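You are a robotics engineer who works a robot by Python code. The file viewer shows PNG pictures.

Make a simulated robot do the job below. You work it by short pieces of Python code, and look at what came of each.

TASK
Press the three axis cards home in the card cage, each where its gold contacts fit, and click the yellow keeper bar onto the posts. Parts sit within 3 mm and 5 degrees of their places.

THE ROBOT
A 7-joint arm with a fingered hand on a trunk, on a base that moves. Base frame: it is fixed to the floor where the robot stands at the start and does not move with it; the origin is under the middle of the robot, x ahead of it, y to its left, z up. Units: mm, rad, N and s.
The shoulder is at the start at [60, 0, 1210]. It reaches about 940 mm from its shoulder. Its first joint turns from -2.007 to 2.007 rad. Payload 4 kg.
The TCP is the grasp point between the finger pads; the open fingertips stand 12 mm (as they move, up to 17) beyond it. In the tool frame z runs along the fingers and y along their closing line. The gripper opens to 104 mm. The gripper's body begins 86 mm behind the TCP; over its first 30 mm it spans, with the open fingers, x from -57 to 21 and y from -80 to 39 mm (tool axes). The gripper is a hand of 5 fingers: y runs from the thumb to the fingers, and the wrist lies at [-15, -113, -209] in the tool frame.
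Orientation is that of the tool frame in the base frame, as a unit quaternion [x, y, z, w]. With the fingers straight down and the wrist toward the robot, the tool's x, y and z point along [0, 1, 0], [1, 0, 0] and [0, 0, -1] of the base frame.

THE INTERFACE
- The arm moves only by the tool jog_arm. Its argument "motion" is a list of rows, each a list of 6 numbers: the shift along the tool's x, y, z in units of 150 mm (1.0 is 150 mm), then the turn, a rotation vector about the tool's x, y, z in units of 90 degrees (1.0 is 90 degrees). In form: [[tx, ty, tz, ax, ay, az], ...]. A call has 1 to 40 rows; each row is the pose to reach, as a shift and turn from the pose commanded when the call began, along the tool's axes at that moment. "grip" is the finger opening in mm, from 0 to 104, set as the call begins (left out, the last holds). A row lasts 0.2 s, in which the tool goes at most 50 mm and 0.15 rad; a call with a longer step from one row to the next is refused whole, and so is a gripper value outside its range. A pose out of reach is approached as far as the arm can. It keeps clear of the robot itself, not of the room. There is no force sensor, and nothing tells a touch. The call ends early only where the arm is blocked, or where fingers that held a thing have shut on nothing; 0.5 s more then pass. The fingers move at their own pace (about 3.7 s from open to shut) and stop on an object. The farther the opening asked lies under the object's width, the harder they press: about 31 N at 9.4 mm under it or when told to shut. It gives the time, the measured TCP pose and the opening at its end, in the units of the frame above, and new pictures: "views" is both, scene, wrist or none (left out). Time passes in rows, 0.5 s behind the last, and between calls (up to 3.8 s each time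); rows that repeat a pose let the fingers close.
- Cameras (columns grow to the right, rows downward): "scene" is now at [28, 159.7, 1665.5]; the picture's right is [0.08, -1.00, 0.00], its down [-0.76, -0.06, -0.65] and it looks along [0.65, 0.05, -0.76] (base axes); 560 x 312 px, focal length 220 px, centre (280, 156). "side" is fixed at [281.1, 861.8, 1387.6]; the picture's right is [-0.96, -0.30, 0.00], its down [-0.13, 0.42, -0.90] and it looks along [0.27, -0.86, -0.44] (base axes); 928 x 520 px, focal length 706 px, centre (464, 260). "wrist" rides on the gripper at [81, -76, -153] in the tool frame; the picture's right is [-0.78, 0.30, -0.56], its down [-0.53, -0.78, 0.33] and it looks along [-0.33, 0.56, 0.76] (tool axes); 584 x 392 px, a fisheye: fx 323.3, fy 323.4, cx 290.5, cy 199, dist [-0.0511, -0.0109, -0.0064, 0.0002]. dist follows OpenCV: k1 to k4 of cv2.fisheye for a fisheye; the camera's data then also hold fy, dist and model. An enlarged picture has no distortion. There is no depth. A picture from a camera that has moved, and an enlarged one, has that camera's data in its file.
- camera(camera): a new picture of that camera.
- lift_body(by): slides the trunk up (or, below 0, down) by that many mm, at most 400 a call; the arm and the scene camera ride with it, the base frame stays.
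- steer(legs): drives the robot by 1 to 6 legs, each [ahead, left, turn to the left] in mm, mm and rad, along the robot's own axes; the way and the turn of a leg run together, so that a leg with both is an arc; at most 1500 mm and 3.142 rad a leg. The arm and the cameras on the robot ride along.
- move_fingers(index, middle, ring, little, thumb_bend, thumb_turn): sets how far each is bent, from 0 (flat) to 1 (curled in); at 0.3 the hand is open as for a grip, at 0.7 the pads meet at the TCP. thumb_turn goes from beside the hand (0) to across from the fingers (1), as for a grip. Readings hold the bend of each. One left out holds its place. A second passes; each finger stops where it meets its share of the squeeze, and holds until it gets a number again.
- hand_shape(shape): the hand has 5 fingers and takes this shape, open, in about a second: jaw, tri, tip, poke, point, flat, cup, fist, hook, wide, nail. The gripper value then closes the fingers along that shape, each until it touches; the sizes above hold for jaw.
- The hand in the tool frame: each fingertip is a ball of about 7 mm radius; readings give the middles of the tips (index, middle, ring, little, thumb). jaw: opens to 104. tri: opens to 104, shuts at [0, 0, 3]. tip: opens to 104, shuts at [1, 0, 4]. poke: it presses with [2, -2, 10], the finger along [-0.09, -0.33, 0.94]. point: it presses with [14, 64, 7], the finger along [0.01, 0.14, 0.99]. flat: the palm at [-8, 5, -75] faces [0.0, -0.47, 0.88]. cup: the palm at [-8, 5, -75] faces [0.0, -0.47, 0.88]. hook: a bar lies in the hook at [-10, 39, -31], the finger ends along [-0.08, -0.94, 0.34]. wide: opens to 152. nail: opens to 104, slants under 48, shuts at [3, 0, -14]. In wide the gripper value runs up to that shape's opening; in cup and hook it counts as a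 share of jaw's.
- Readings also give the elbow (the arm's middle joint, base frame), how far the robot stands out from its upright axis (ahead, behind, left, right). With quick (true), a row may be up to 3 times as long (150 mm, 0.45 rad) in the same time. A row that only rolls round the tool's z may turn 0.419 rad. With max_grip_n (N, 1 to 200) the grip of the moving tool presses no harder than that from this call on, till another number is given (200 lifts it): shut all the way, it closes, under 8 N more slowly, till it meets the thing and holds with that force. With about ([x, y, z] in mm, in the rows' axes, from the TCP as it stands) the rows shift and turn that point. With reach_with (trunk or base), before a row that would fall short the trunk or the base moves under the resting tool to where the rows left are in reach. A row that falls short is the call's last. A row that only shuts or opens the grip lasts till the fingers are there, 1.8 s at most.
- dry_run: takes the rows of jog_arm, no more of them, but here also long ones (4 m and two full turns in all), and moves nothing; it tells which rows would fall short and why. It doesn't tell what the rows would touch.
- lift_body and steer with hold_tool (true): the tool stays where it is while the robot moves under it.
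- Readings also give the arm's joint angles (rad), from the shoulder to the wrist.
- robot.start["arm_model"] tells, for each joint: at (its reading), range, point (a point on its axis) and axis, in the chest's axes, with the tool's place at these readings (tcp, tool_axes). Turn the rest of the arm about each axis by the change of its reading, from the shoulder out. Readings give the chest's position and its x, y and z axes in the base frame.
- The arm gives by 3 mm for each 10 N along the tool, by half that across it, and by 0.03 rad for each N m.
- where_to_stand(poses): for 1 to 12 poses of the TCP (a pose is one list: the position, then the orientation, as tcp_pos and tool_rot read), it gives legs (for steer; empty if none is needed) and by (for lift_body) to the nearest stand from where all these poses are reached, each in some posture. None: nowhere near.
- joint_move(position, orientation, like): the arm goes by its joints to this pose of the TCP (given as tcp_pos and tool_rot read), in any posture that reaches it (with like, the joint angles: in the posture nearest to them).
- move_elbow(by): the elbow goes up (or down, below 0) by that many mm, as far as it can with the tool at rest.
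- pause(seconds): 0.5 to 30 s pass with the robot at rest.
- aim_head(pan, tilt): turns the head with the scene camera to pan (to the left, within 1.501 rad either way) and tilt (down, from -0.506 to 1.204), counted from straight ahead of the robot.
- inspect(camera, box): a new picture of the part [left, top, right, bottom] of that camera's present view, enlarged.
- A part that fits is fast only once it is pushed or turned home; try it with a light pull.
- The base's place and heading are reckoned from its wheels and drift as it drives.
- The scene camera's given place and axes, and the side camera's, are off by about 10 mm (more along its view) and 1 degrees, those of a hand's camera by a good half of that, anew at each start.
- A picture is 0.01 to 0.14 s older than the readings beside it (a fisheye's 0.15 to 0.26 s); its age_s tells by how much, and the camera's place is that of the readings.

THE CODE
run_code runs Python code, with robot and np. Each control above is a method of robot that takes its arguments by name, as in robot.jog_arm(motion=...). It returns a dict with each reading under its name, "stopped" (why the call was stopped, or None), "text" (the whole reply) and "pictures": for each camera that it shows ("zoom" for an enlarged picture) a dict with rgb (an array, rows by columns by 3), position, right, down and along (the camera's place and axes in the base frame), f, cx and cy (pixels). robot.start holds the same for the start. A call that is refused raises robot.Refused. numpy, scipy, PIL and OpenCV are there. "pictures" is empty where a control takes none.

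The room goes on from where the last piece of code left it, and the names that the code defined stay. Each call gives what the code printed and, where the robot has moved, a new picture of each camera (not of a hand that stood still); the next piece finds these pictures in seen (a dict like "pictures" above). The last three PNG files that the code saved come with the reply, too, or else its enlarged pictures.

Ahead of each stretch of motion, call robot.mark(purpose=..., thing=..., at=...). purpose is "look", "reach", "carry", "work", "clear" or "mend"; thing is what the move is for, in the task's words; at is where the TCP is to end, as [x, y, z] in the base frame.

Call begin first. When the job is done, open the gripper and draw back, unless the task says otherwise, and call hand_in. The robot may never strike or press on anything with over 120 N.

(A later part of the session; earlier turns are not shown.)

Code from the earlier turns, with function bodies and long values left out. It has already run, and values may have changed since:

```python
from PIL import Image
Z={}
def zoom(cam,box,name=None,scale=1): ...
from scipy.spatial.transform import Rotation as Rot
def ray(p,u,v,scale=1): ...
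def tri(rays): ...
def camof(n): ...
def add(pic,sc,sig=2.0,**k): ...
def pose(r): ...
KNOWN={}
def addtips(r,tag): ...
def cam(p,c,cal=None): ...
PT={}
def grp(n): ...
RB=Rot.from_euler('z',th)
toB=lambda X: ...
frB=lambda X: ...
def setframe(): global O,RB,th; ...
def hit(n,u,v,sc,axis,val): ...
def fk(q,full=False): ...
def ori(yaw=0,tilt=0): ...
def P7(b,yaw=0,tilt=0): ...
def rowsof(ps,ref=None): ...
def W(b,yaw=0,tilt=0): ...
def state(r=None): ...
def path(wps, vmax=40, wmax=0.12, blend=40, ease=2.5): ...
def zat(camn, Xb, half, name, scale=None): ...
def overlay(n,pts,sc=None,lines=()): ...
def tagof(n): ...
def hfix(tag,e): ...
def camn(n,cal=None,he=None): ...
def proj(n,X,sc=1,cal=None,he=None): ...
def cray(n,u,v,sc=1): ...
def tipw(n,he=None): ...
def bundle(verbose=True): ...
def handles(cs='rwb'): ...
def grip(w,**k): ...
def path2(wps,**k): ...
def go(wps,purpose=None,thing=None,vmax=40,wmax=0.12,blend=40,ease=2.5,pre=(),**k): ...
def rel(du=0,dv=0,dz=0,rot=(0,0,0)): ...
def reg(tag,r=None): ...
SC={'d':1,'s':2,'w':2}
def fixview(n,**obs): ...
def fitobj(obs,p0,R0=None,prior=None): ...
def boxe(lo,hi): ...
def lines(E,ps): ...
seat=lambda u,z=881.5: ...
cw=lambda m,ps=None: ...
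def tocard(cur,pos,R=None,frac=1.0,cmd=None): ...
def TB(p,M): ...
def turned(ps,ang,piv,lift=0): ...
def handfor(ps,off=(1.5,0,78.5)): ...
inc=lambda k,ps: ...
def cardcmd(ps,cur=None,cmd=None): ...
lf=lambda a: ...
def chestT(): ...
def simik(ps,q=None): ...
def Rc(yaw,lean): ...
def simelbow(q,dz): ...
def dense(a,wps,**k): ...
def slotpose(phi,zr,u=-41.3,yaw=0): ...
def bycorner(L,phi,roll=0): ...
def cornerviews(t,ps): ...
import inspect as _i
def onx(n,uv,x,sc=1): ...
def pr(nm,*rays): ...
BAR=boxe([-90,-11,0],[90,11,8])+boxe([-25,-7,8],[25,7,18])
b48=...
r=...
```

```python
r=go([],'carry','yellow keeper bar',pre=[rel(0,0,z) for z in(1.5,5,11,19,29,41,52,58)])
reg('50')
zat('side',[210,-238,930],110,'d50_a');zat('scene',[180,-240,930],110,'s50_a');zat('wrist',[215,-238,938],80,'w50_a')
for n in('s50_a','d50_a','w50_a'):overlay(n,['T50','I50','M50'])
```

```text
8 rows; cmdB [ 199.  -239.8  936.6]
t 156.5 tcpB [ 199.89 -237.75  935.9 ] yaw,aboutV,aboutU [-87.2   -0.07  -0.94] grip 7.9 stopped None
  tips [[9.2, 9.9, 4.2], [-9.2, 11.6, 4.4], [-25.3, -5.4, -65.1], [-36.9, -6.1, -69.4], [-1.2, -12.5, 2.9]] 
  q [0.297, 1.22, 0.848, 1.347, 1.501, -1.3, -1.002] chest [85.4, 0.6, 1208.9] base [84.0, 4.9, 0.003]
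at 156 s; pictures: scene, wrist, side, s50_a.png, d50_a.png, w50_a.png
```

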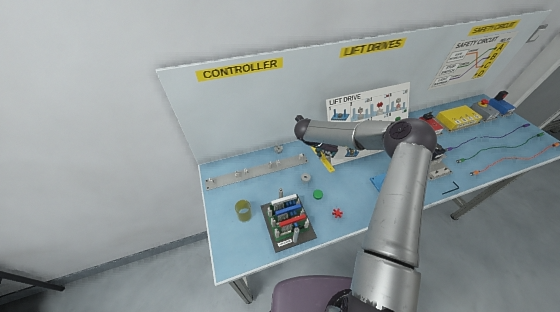

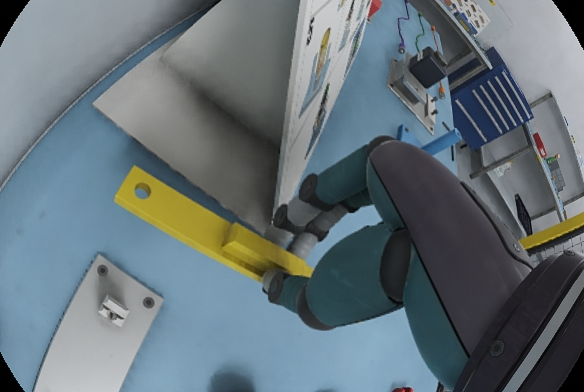

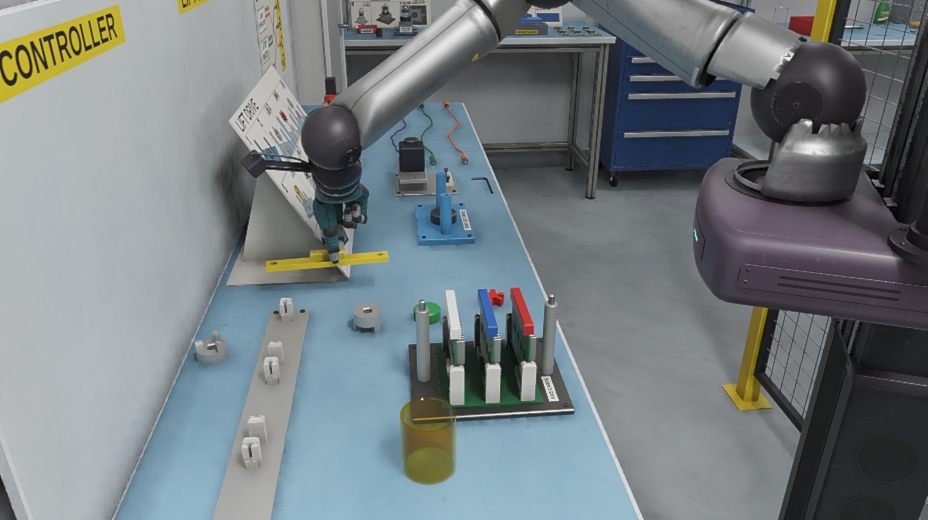

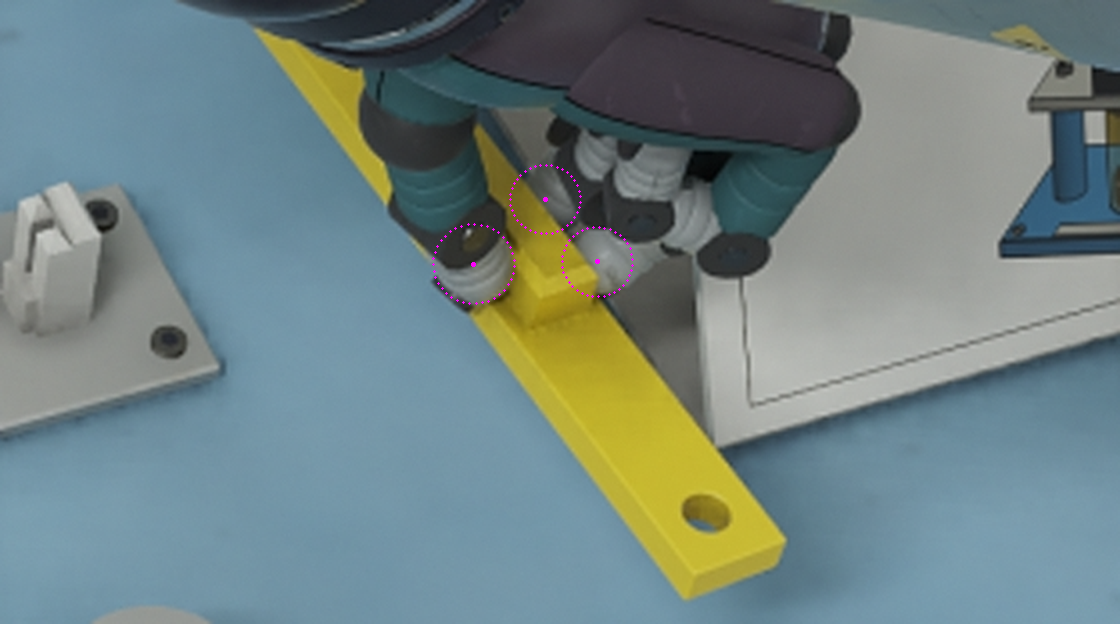

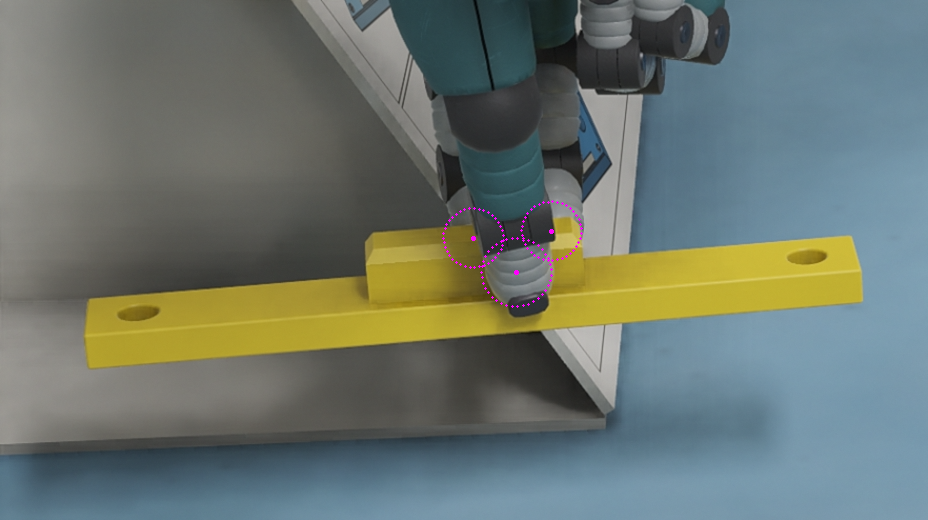

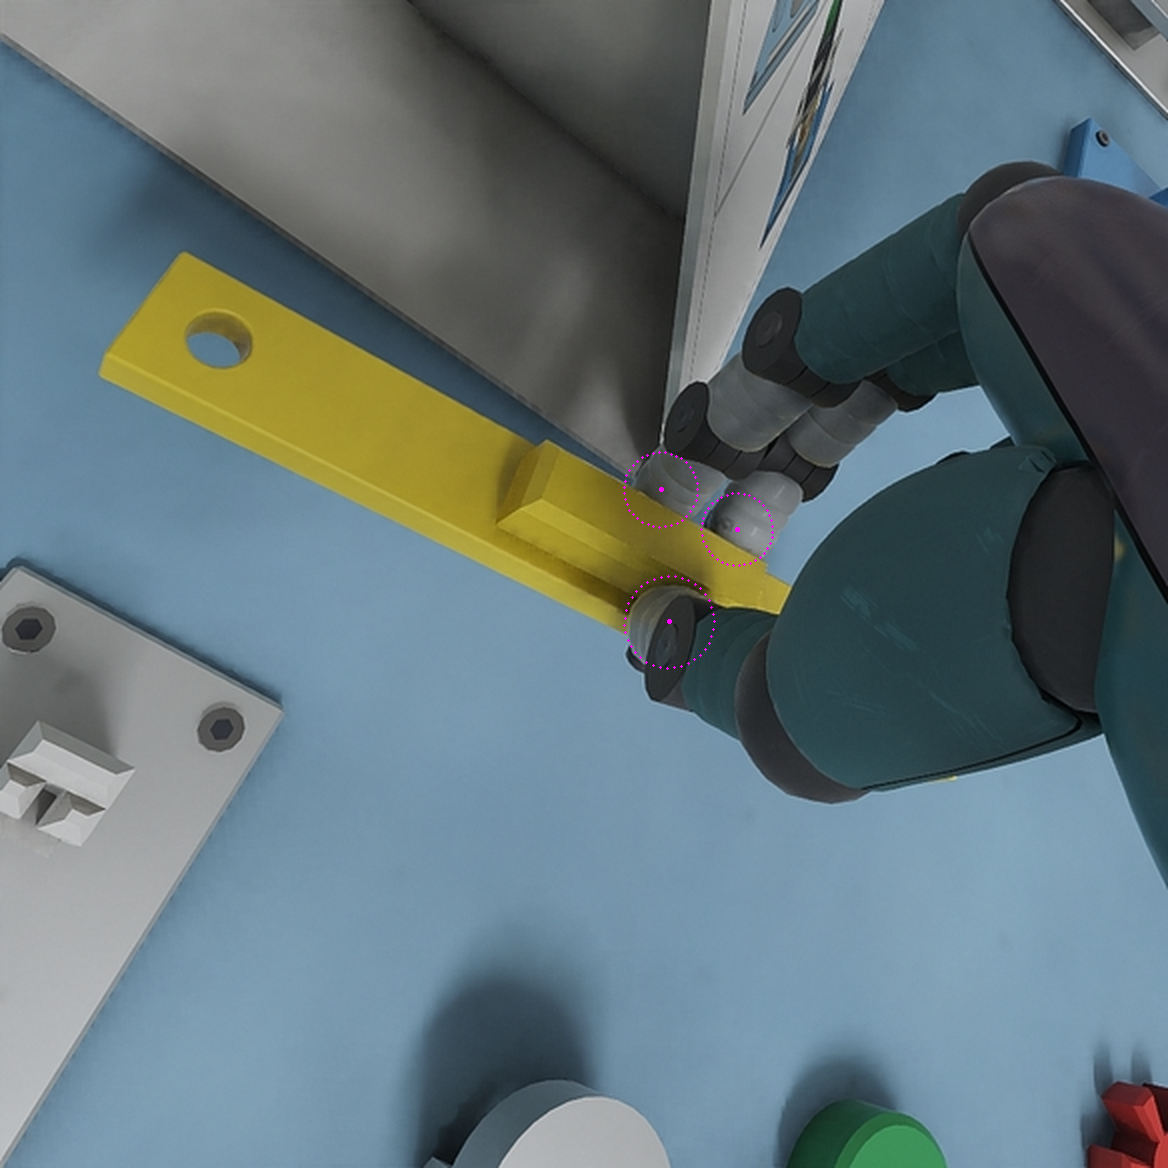

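```python
b50=fitobj([('d50_a',[-78,0,8],(807,257)),('d50_a',[78,0,8],(138,314)),('s50_a',[-78,0,8],(706,513)),('w50_a',[78,0,8],(219,340)),('d50_a',[-90,11,0],(862,302)),('d50_a',[90,11,0],(88,368)),('s50_a',[-90,11,0],(689,600)),('s50_a',[-90,-11,8],(786,541))],[209,-237,916])
cur=(b50[0],Rot.from_euler('z',5.2,degrees=True))
tg=tocard(cur,[0,0,987.5]);print(toB(tg[0]))
up=lambda t,du,dv,dz:(t[0]+RB.apply([du,dv,dz]),t[1])
r=go([rel(-25,28,65),up(tg,12,-14,22),tg],'carry','yellow keeper bar',vmax=28,blend=30,ease=3.5)
reg('51')
def barviews(t,z=985):
    zat('side',[0,0,z],115,'d%s_a'%t);zat('scene',[-78,0,z],40,'s%s_N'%t);zat('wrist',[78,0,z],22,'w%s_F'%t)
barviews('51')
```

```text
pos [ 208.91 -235.57  917.06] rot(u,v,z) [ 1.86 -0.02  6.22] res [2.4 1.6 1.1 2.2 1.3 2.5 3.4 2.3]
[ -10.26   -3.31 1007.04]
16 rows; cmdB [ -10.26   -3.31 1007.04]
t 160.2 tcpB [  -8.76   -0.73 1008.5 ] yaw,aboutV,aboutU [-92.24   0.25  -1.12] grip 8.6 stopped None
  tips [[9.6, 9.9, 3.3], [-9.2, 11.6, 4.4], [-24.8, -4.4, -66.5], [-36.3, -6.6, -70.9], [-1.2, -13.9, 2.8]] 
  q [0.108, 0.897, 1.101, 2.07, 1.88, -1.559, -0.246] chest [83.1, 1.0, 1209.6] base [84.0, 4.9, 0.003]
at 160 s; pictures: scene, wrist, side, d51_a.png, s51_N.png, w51_F.png
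```

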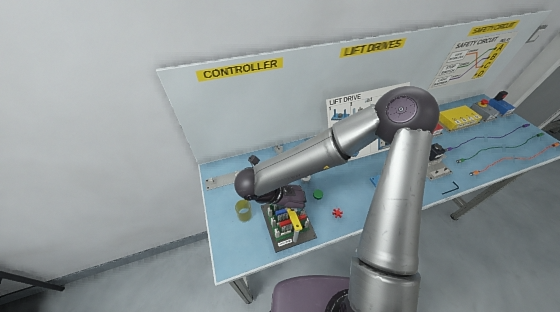

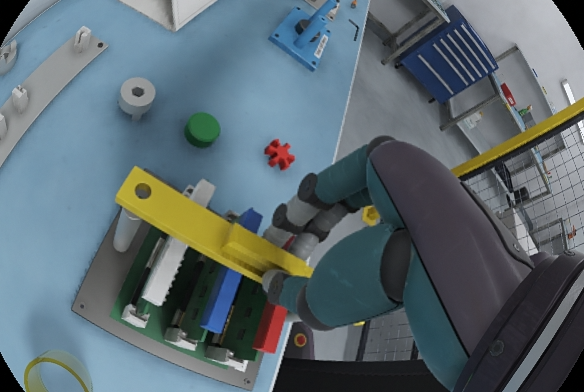

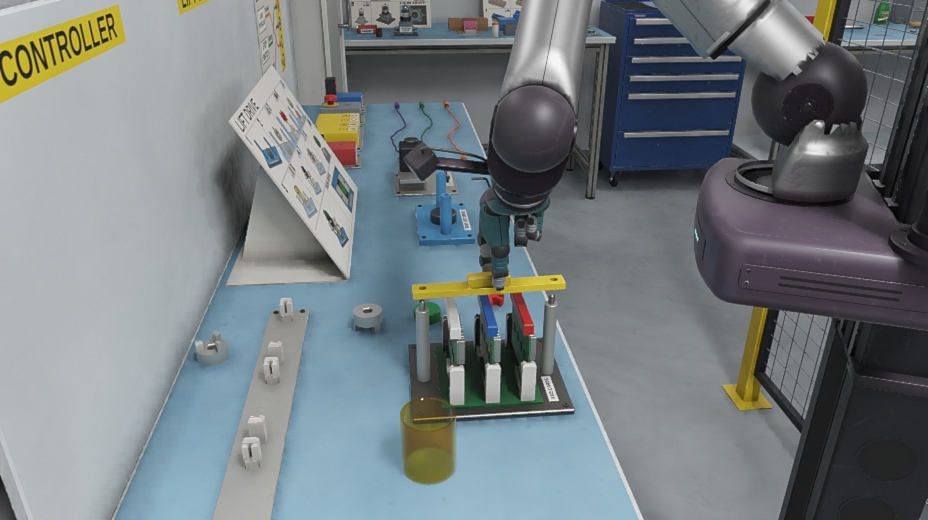

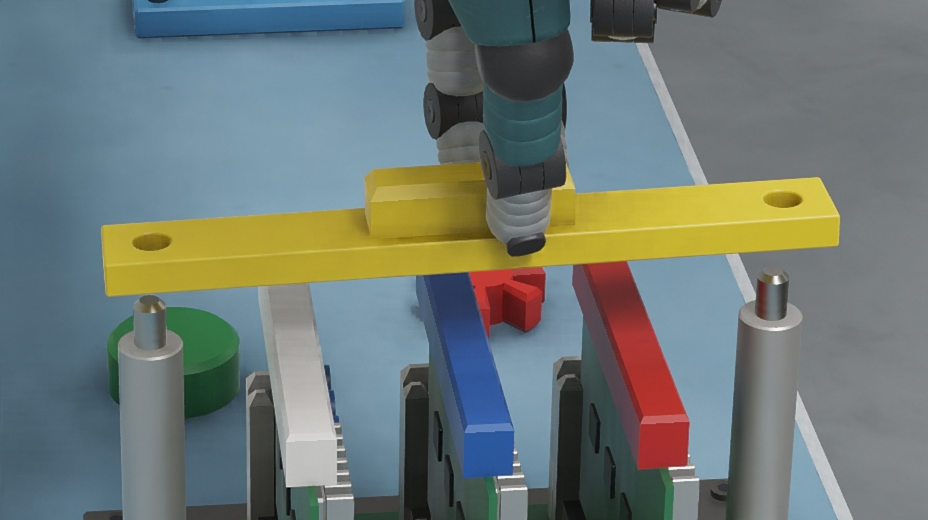

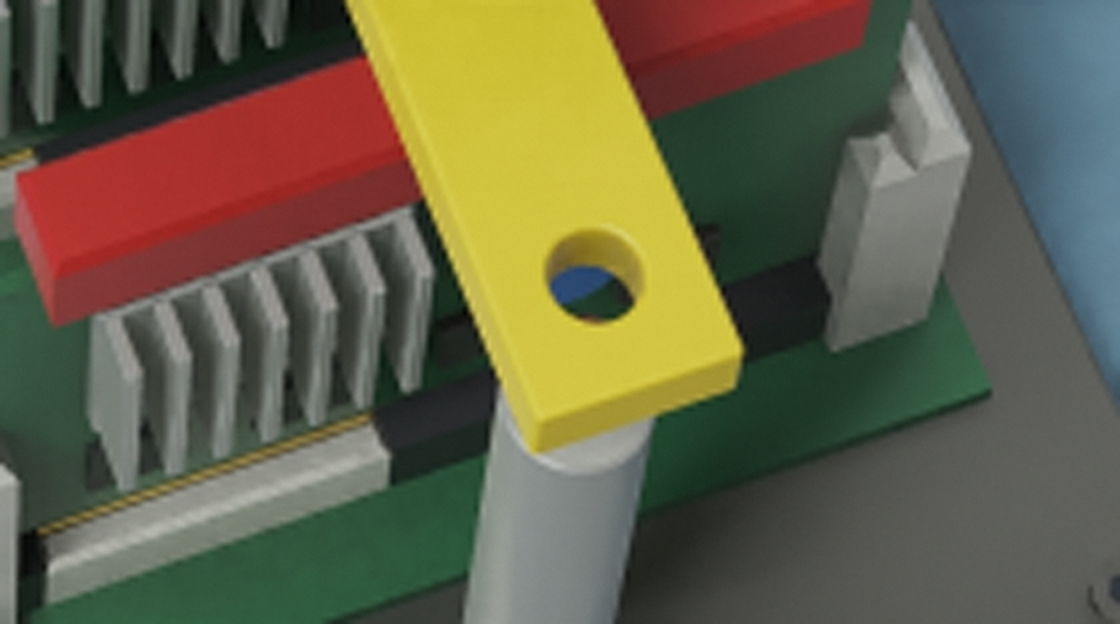

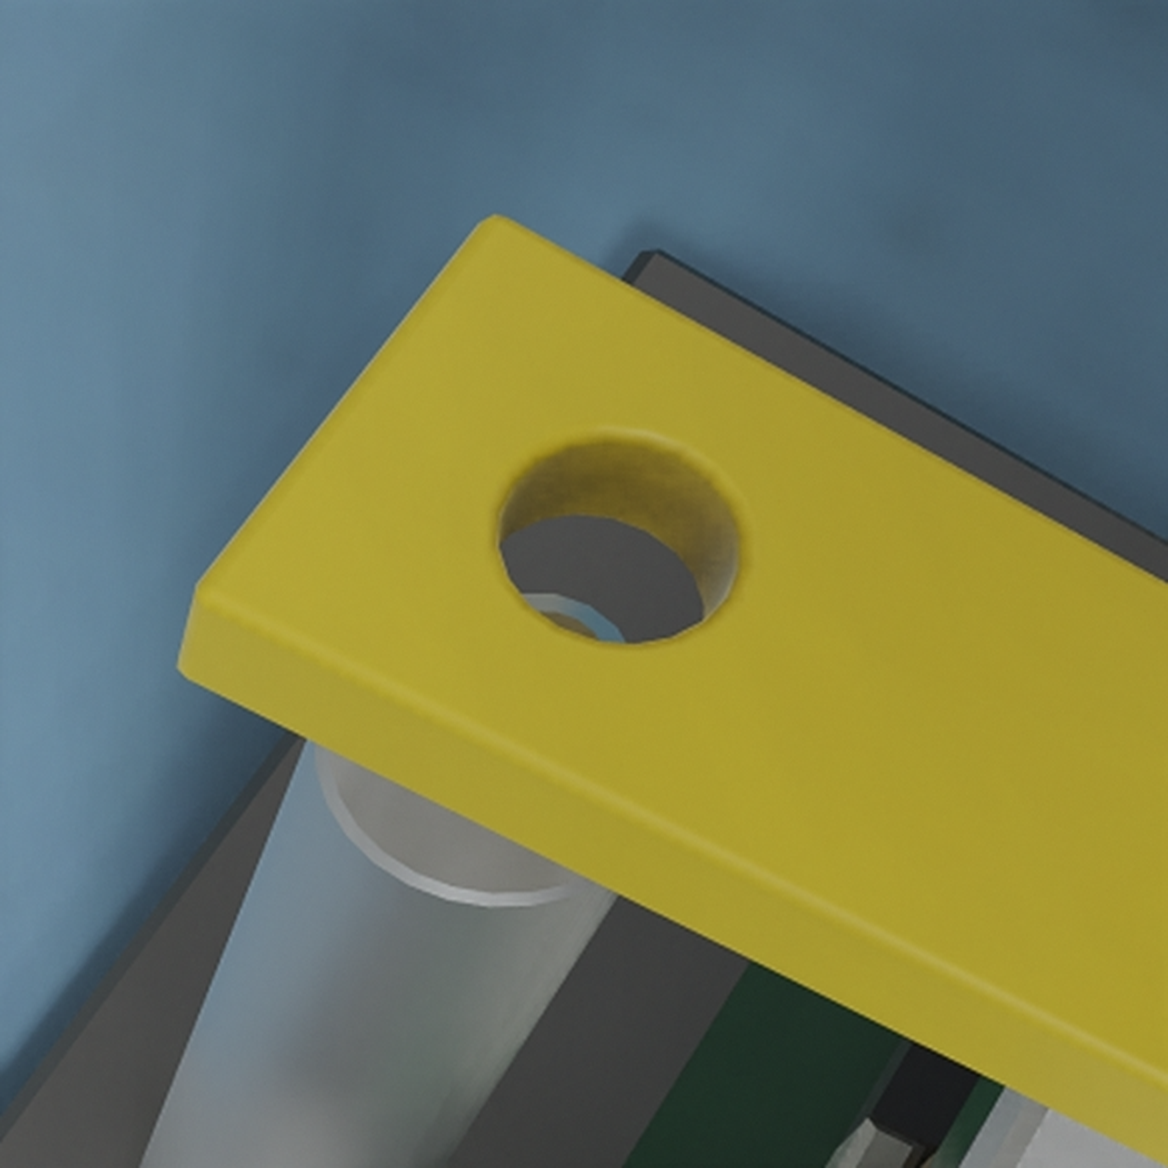

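```python
def circ(c,r,n=24):
    p=[np.array(c,float)+[r*np.cos(a),r*np.sin(a),0] for a in np.linspace(0,2*np.pi,n+1)];return list(zip(p[:-1],p[1:]))
I0=(np.zeros(3),Rot.identity())
POST=sum([circ([u,0,966],8)+circ([u,0,940],8)+circ([u,0,976],4)+circ([u,0,978.6],2.4) for u in(-78,78)],[])
zat('side',[-78,0,982],40,'d51_N');zat('side',[78,0,982],40,'d51_F')
for n in('d51_N','d51_F'):overlay(n,[],lines=lines(POST,I0))
a,b=Image.open('d51_N.png'),Image.open('d51_F.png');im=Image.new('RGB',(a.width,a.height*2));im.paste(a,(0,0));im.paste(b,(0,a.height));im.save('pair.png')
for n in('s51_N','w51_F'):overlay(n,[],lines=lines(POST,I0))
```

```text
at 160 s; pictures: pair.png, s51_N.png, w51_F.png
```

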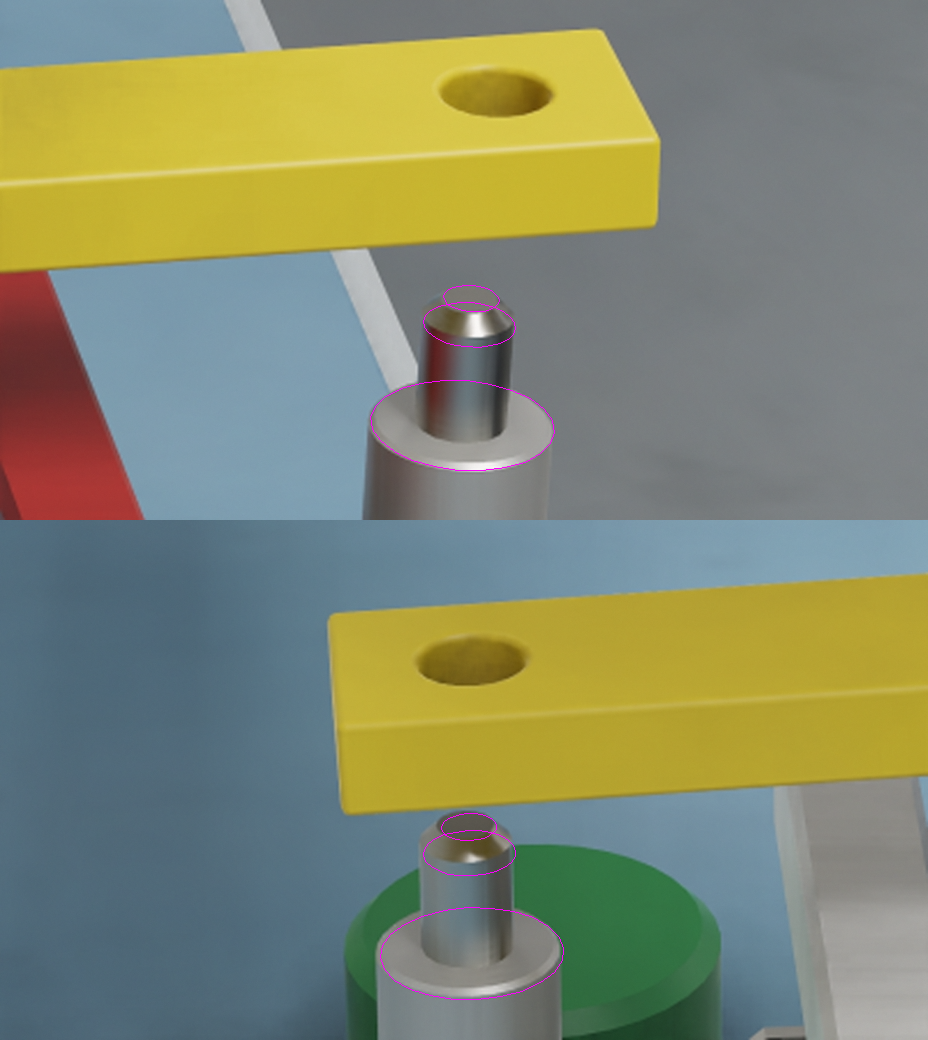

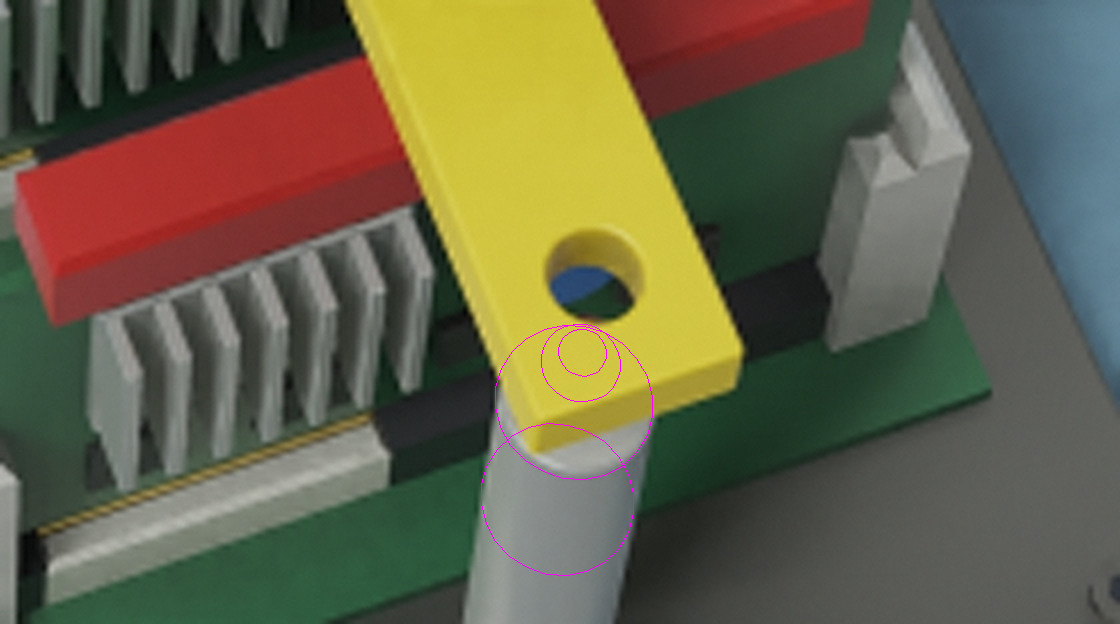

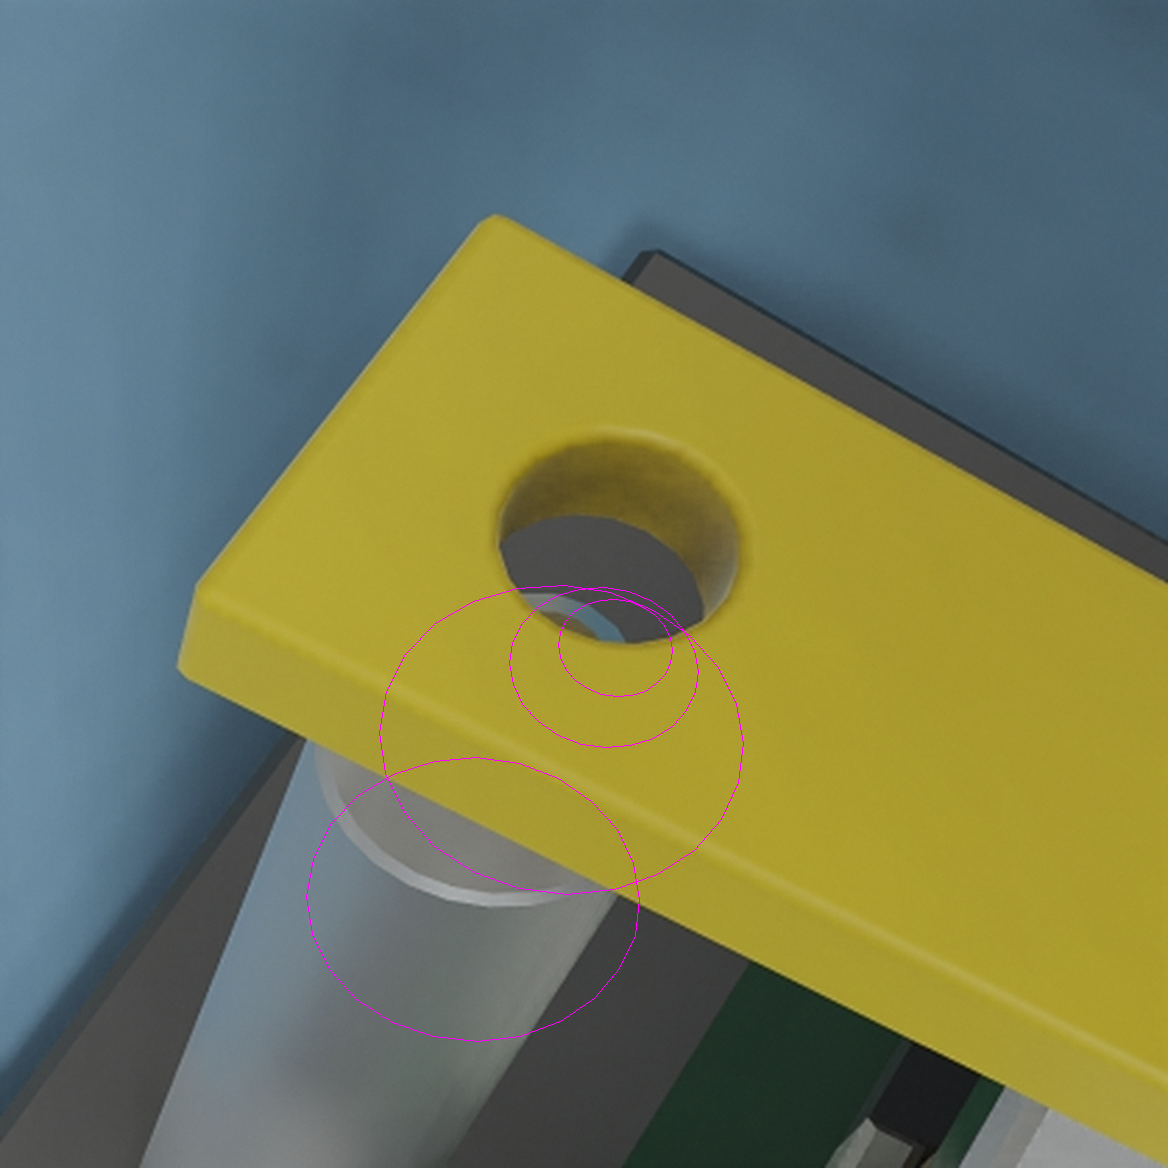

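```python
def shiftv(n,du,dv):
    Z[n]=dict(Z[n]);s=SC[n[0]];Z[n]['cx']+=du/s;Z[n]['cy']+=dv/s
shiftv('d51_N',-1,0);shiftv('d51_F',-3,-1);shiftv('s51_N',-5,-5);shiftv('w51_F',-70,13)
hN=toB(pr('holeN',cray('d51_N',496,91),cray('s51_N',594,274,2)))
hF=toB(pr('holeF',cray('d51_F',471,139),cray('w51_F',620,537,2)))
pr('NL',cray('d51_N',660,138),cray('s51_N',537,420,2));pr('NR',cray('d51_N',602,29),cray('s51_N',744,348,2))
pr('FL',cray('d51_F',338,209),cray('w51_F',196,589,2));pr('FR',cray('d51_F',328,94),cray('w51_F',493,210,2))
```

```text
holeN [-78.95   0.15 999.01] [0.0, 0.0]
holeF [ 77.51   0.57 995.33] [0.3, 0.3]
NL [-90.75  10.93 999.5 ] [0.0, 0.0]
NR [-90.67 -10.76 998.91] [0.2, 0.2]
FL [ 89.4   11.25 994.97] [0.3, 0.3]
FR [ 89.3  -10.45 994.48] [0.2, 0.2]
at 160 s; pictures: none, as the robot has not moved
```

```python
cur=(np.array([-0.7,0.3,989.0]),Rot.from_rotvec(np.radians([1.4,1.5,0.13])))
r=go([],'carry','yellow keeper bar',pre=[tocard(cur,[-0.7*(1-f),0.3*(1-f),z],frac=f) for f,z in((.3,988),(.7,985.5),(1,982.5),(1,980.8))])
reg('52')
def barviews(t,z=982):
    zat('scene',[-78,0,985],40,'s%s_N'%t);zat('wrist',[78,0,z],22,'w%s_F'%t);zat('side',[-78,0,982],40,'d%s_N'%t);zat('side',[78,0,982],40,'d%s_F'%t)
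    shiftv('d%s_N'%t,-1,0);shiftv('d%s_F'%t,-3,-1);shiftv('s%s_N'%t,-5,-5);shiftv('w%s_F'%t,-70,13)
    a,b=Image.open('d%s_N.png'%t),Image.open('d%s_F.png'%t);im=Image.new('RGB',(a.width,a.height*2));im.paste(a,(0,0));im.paste(b,(0,a.height));im.save('pair.png')
    for n in('s%s_N'%t,'w%s_F'%t):overlay(n,[],lines=lines(sum([circ([u,0,966],8)+circ([u,0,978.6],2.4) for u in(-78,78)],[]),I0))
barviews('52')
```

```text
4 rows; cmdB [-10.03  -3.15 998.66]
t 161.3 tcpB [ -8.38  -1.11 999.  ] yaw,aboutV,aboutU [-92.13  -1.37  -2.3 ] grip 8.6 stopped None
  tips [[8.8, 9.8, 3.5], [-8.0, 11.5, 4.1], [-24.8, -4.4, -66.5], [-36.3, -6.6, -70.9], [-1.2, -13.9, 2.8]] 
  q [0.077, 0.913, 1.07, 2.082, 1.845, -1.552, -0.19] chest [83.1, 1.0, 1209.6] base [84.0, 4.9, 0.003]
at 161 s; pictures: scene, wrist, side, pair.png, s52_N.png, w52_F.png
```

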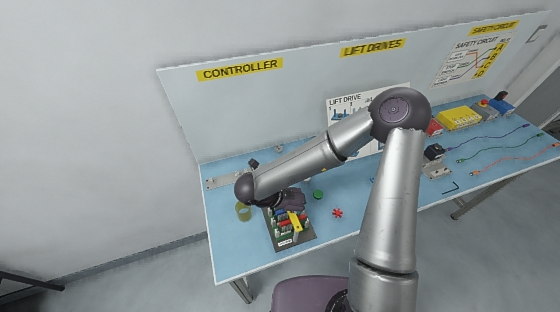

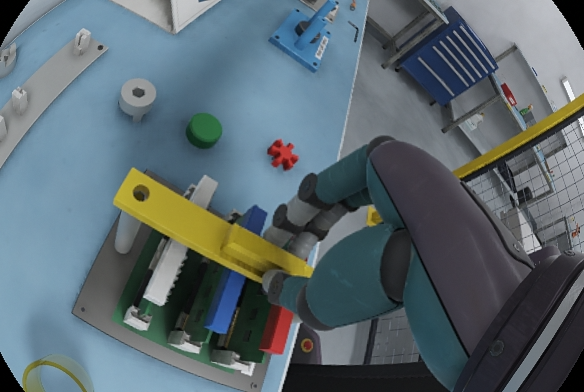

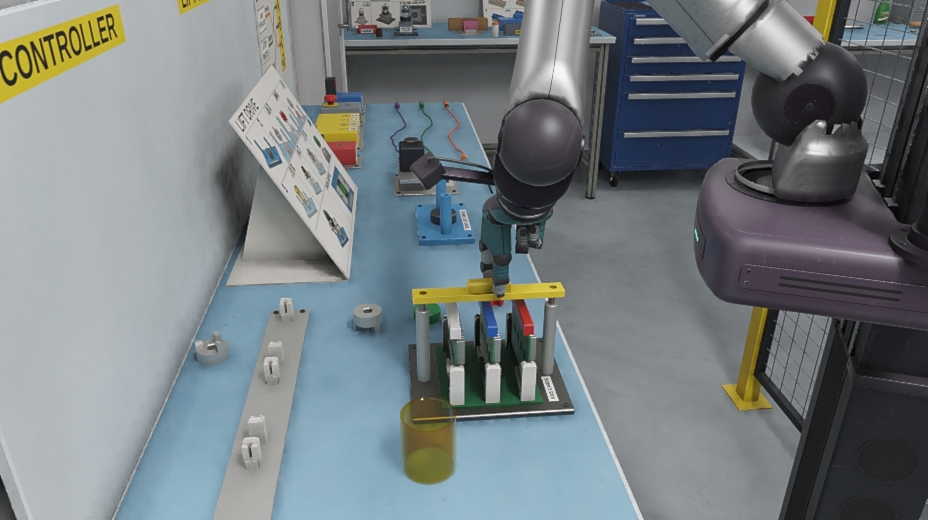

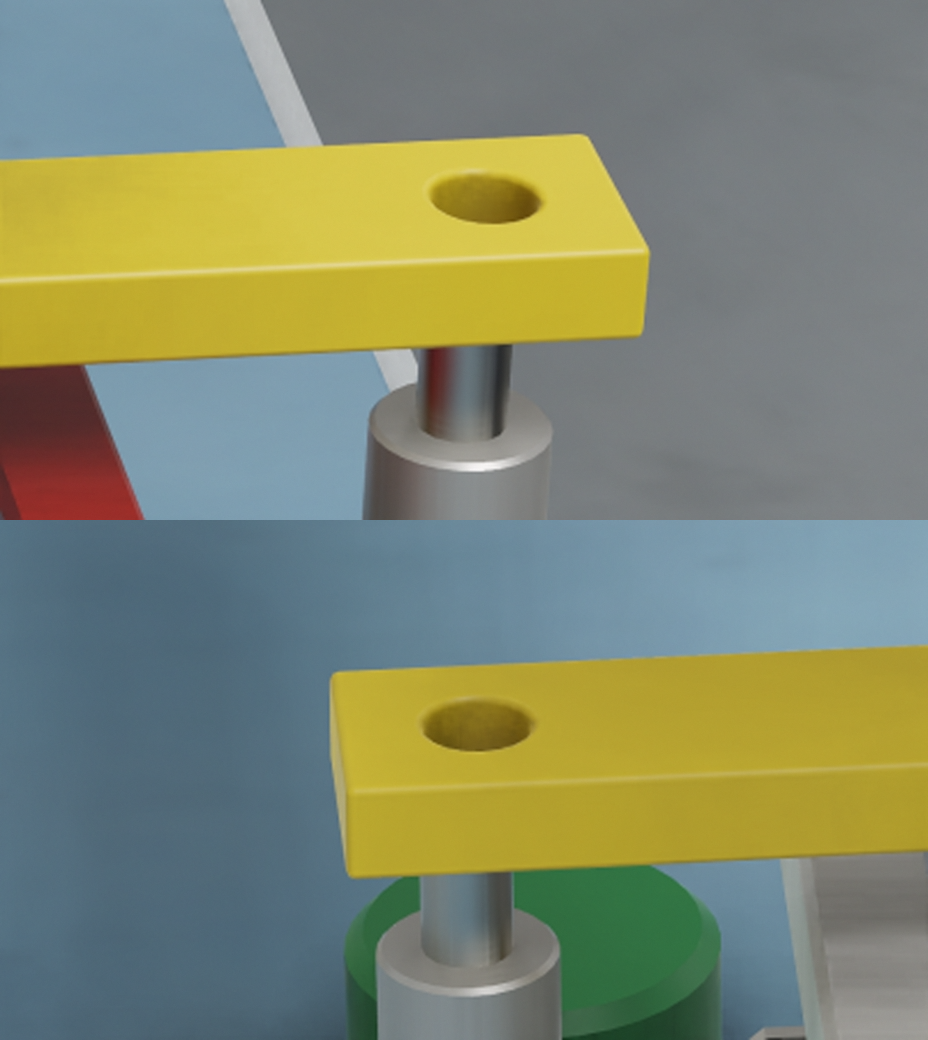

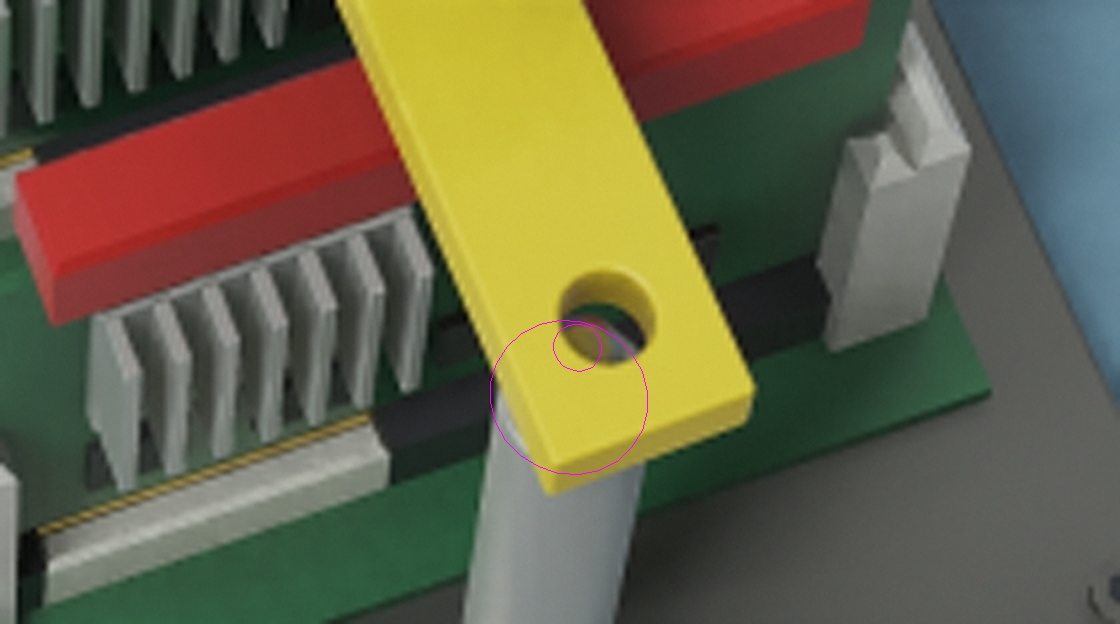

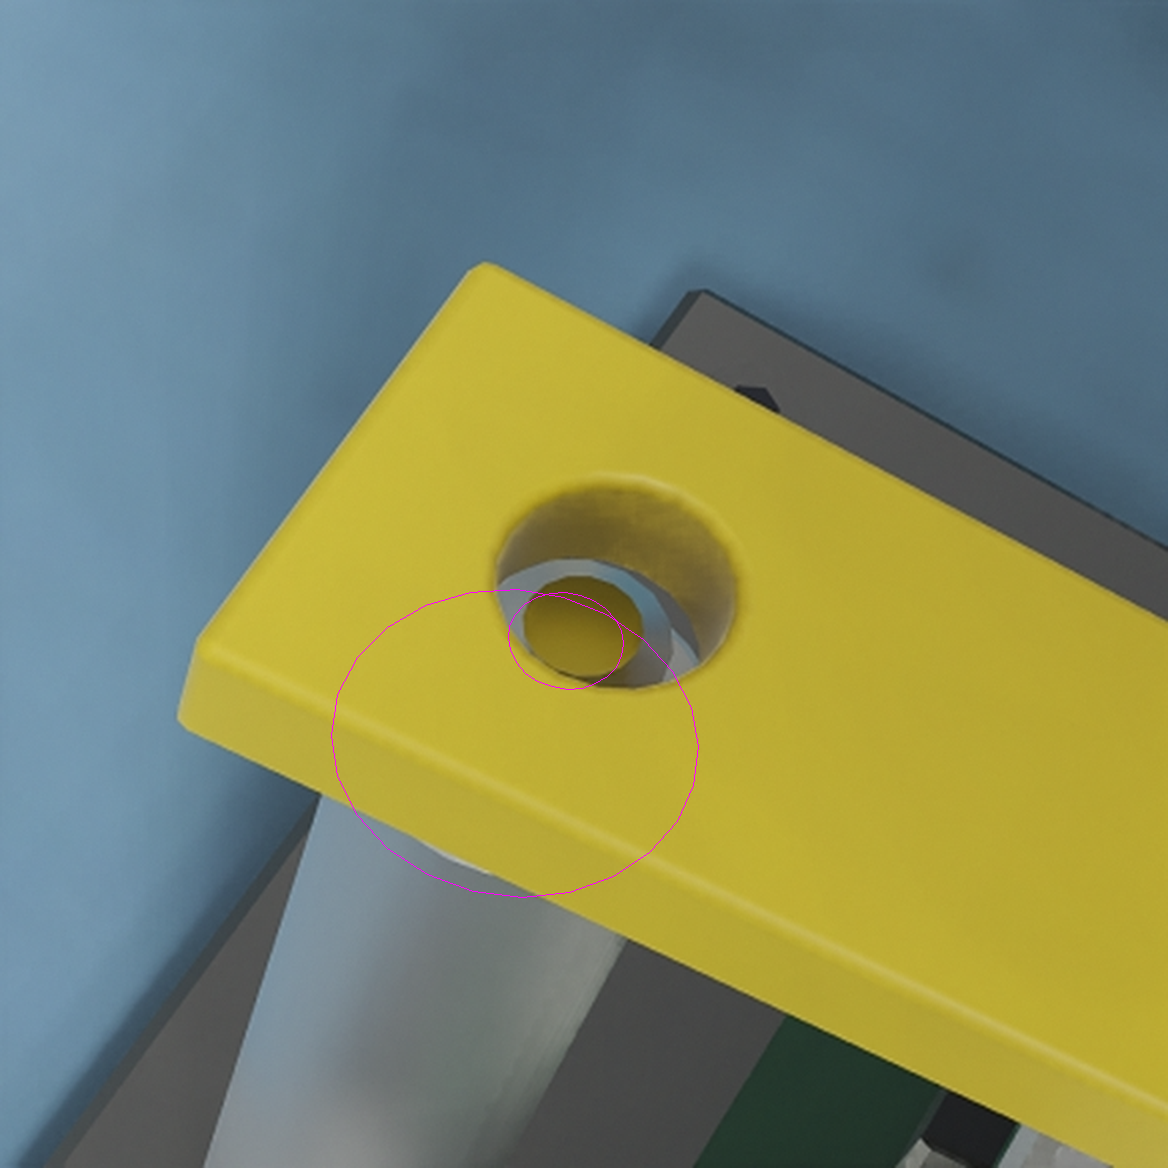

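```python
shiftv('w52_F',16,-14);shiftv('s52_N',2,1)
hN=toB(pr('holeN',cray('d52_N',486,197),cray('s52_N',607,316,2)))
hF=toB(pr('holeF',cray('d52_F',477,204),cray('w52_F',617,581,2)))
pr('NL',cray('d52_N',650,249),cray('s52_N',553,463,2));pr('NR',cray('d52_N',586,134),cray('s52_N',755,384,2))
pr('FL',cray('d52_F',346,273),cray('w52_F',196,644,2));pr('FR',cray('d52_F',331,153),cray('w52_F',479,258,2))
print('pin in scene',proj('s52_N',PT['pinN'],2))
```

```text
holeN [-79.14  -1.79 987.67] [0.1, 0.1]
holeF [ 77.05   2.6  990.05] [0.1, 0.1]
NL [-91.09   8.81 987.66] [0.1, 0.1]
NR [-90.39 -12.88 987.53] [0.3, 0.3]
FL [ 88.71  13.63 990.02] [0.0, 0.0]
FR [ 89.13  -7.9  990.01] [0.1, 0.1]
pin in scene [578.68 348.46]
at 161 s; pictures: none, as the robot has not moved
```

```python
cur=(np.array([-1.0,0.35,980.85]),Rot.from_rotvec(np.radians([0,-0.55,1.35])))
r=go([],'carry','yellow keeper bar',pre=[tocard(cur,[-1.0*(1-f),0.35*(1-f),z],frac=f) for f,z in((.7,980.7),(1,980.0),(1,978.6))])
reg('53');barviews('53')
```

```text
3 rows; cmdB [ -8.94  -3.29 996.5 ]
t 162.2 tcpB [ -8.92  -2.39 998.2 ] yaw,aboutV,aboutU [-93.65  -0.75  -2.3 ] grip 8.6 stopped None
  tips [[8.8, 9.8, 3.5], [-8.0, 11.5, 4.1], [-24.8, -4.4, -66.5], [-36.3, -6.6, -70.9], [-1.2, -13.9, 2.8]] 
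  q [0.075, 0.92, 1.065, 2.066, 1.861, -1.559, -0.188] chest [83.1, 1.0, 1209.6] base [84.0, 4.9, 0.003]
at 162 s; pictures: scene, wrist, side, pair.png, s53_N.png, w53_F.png
```

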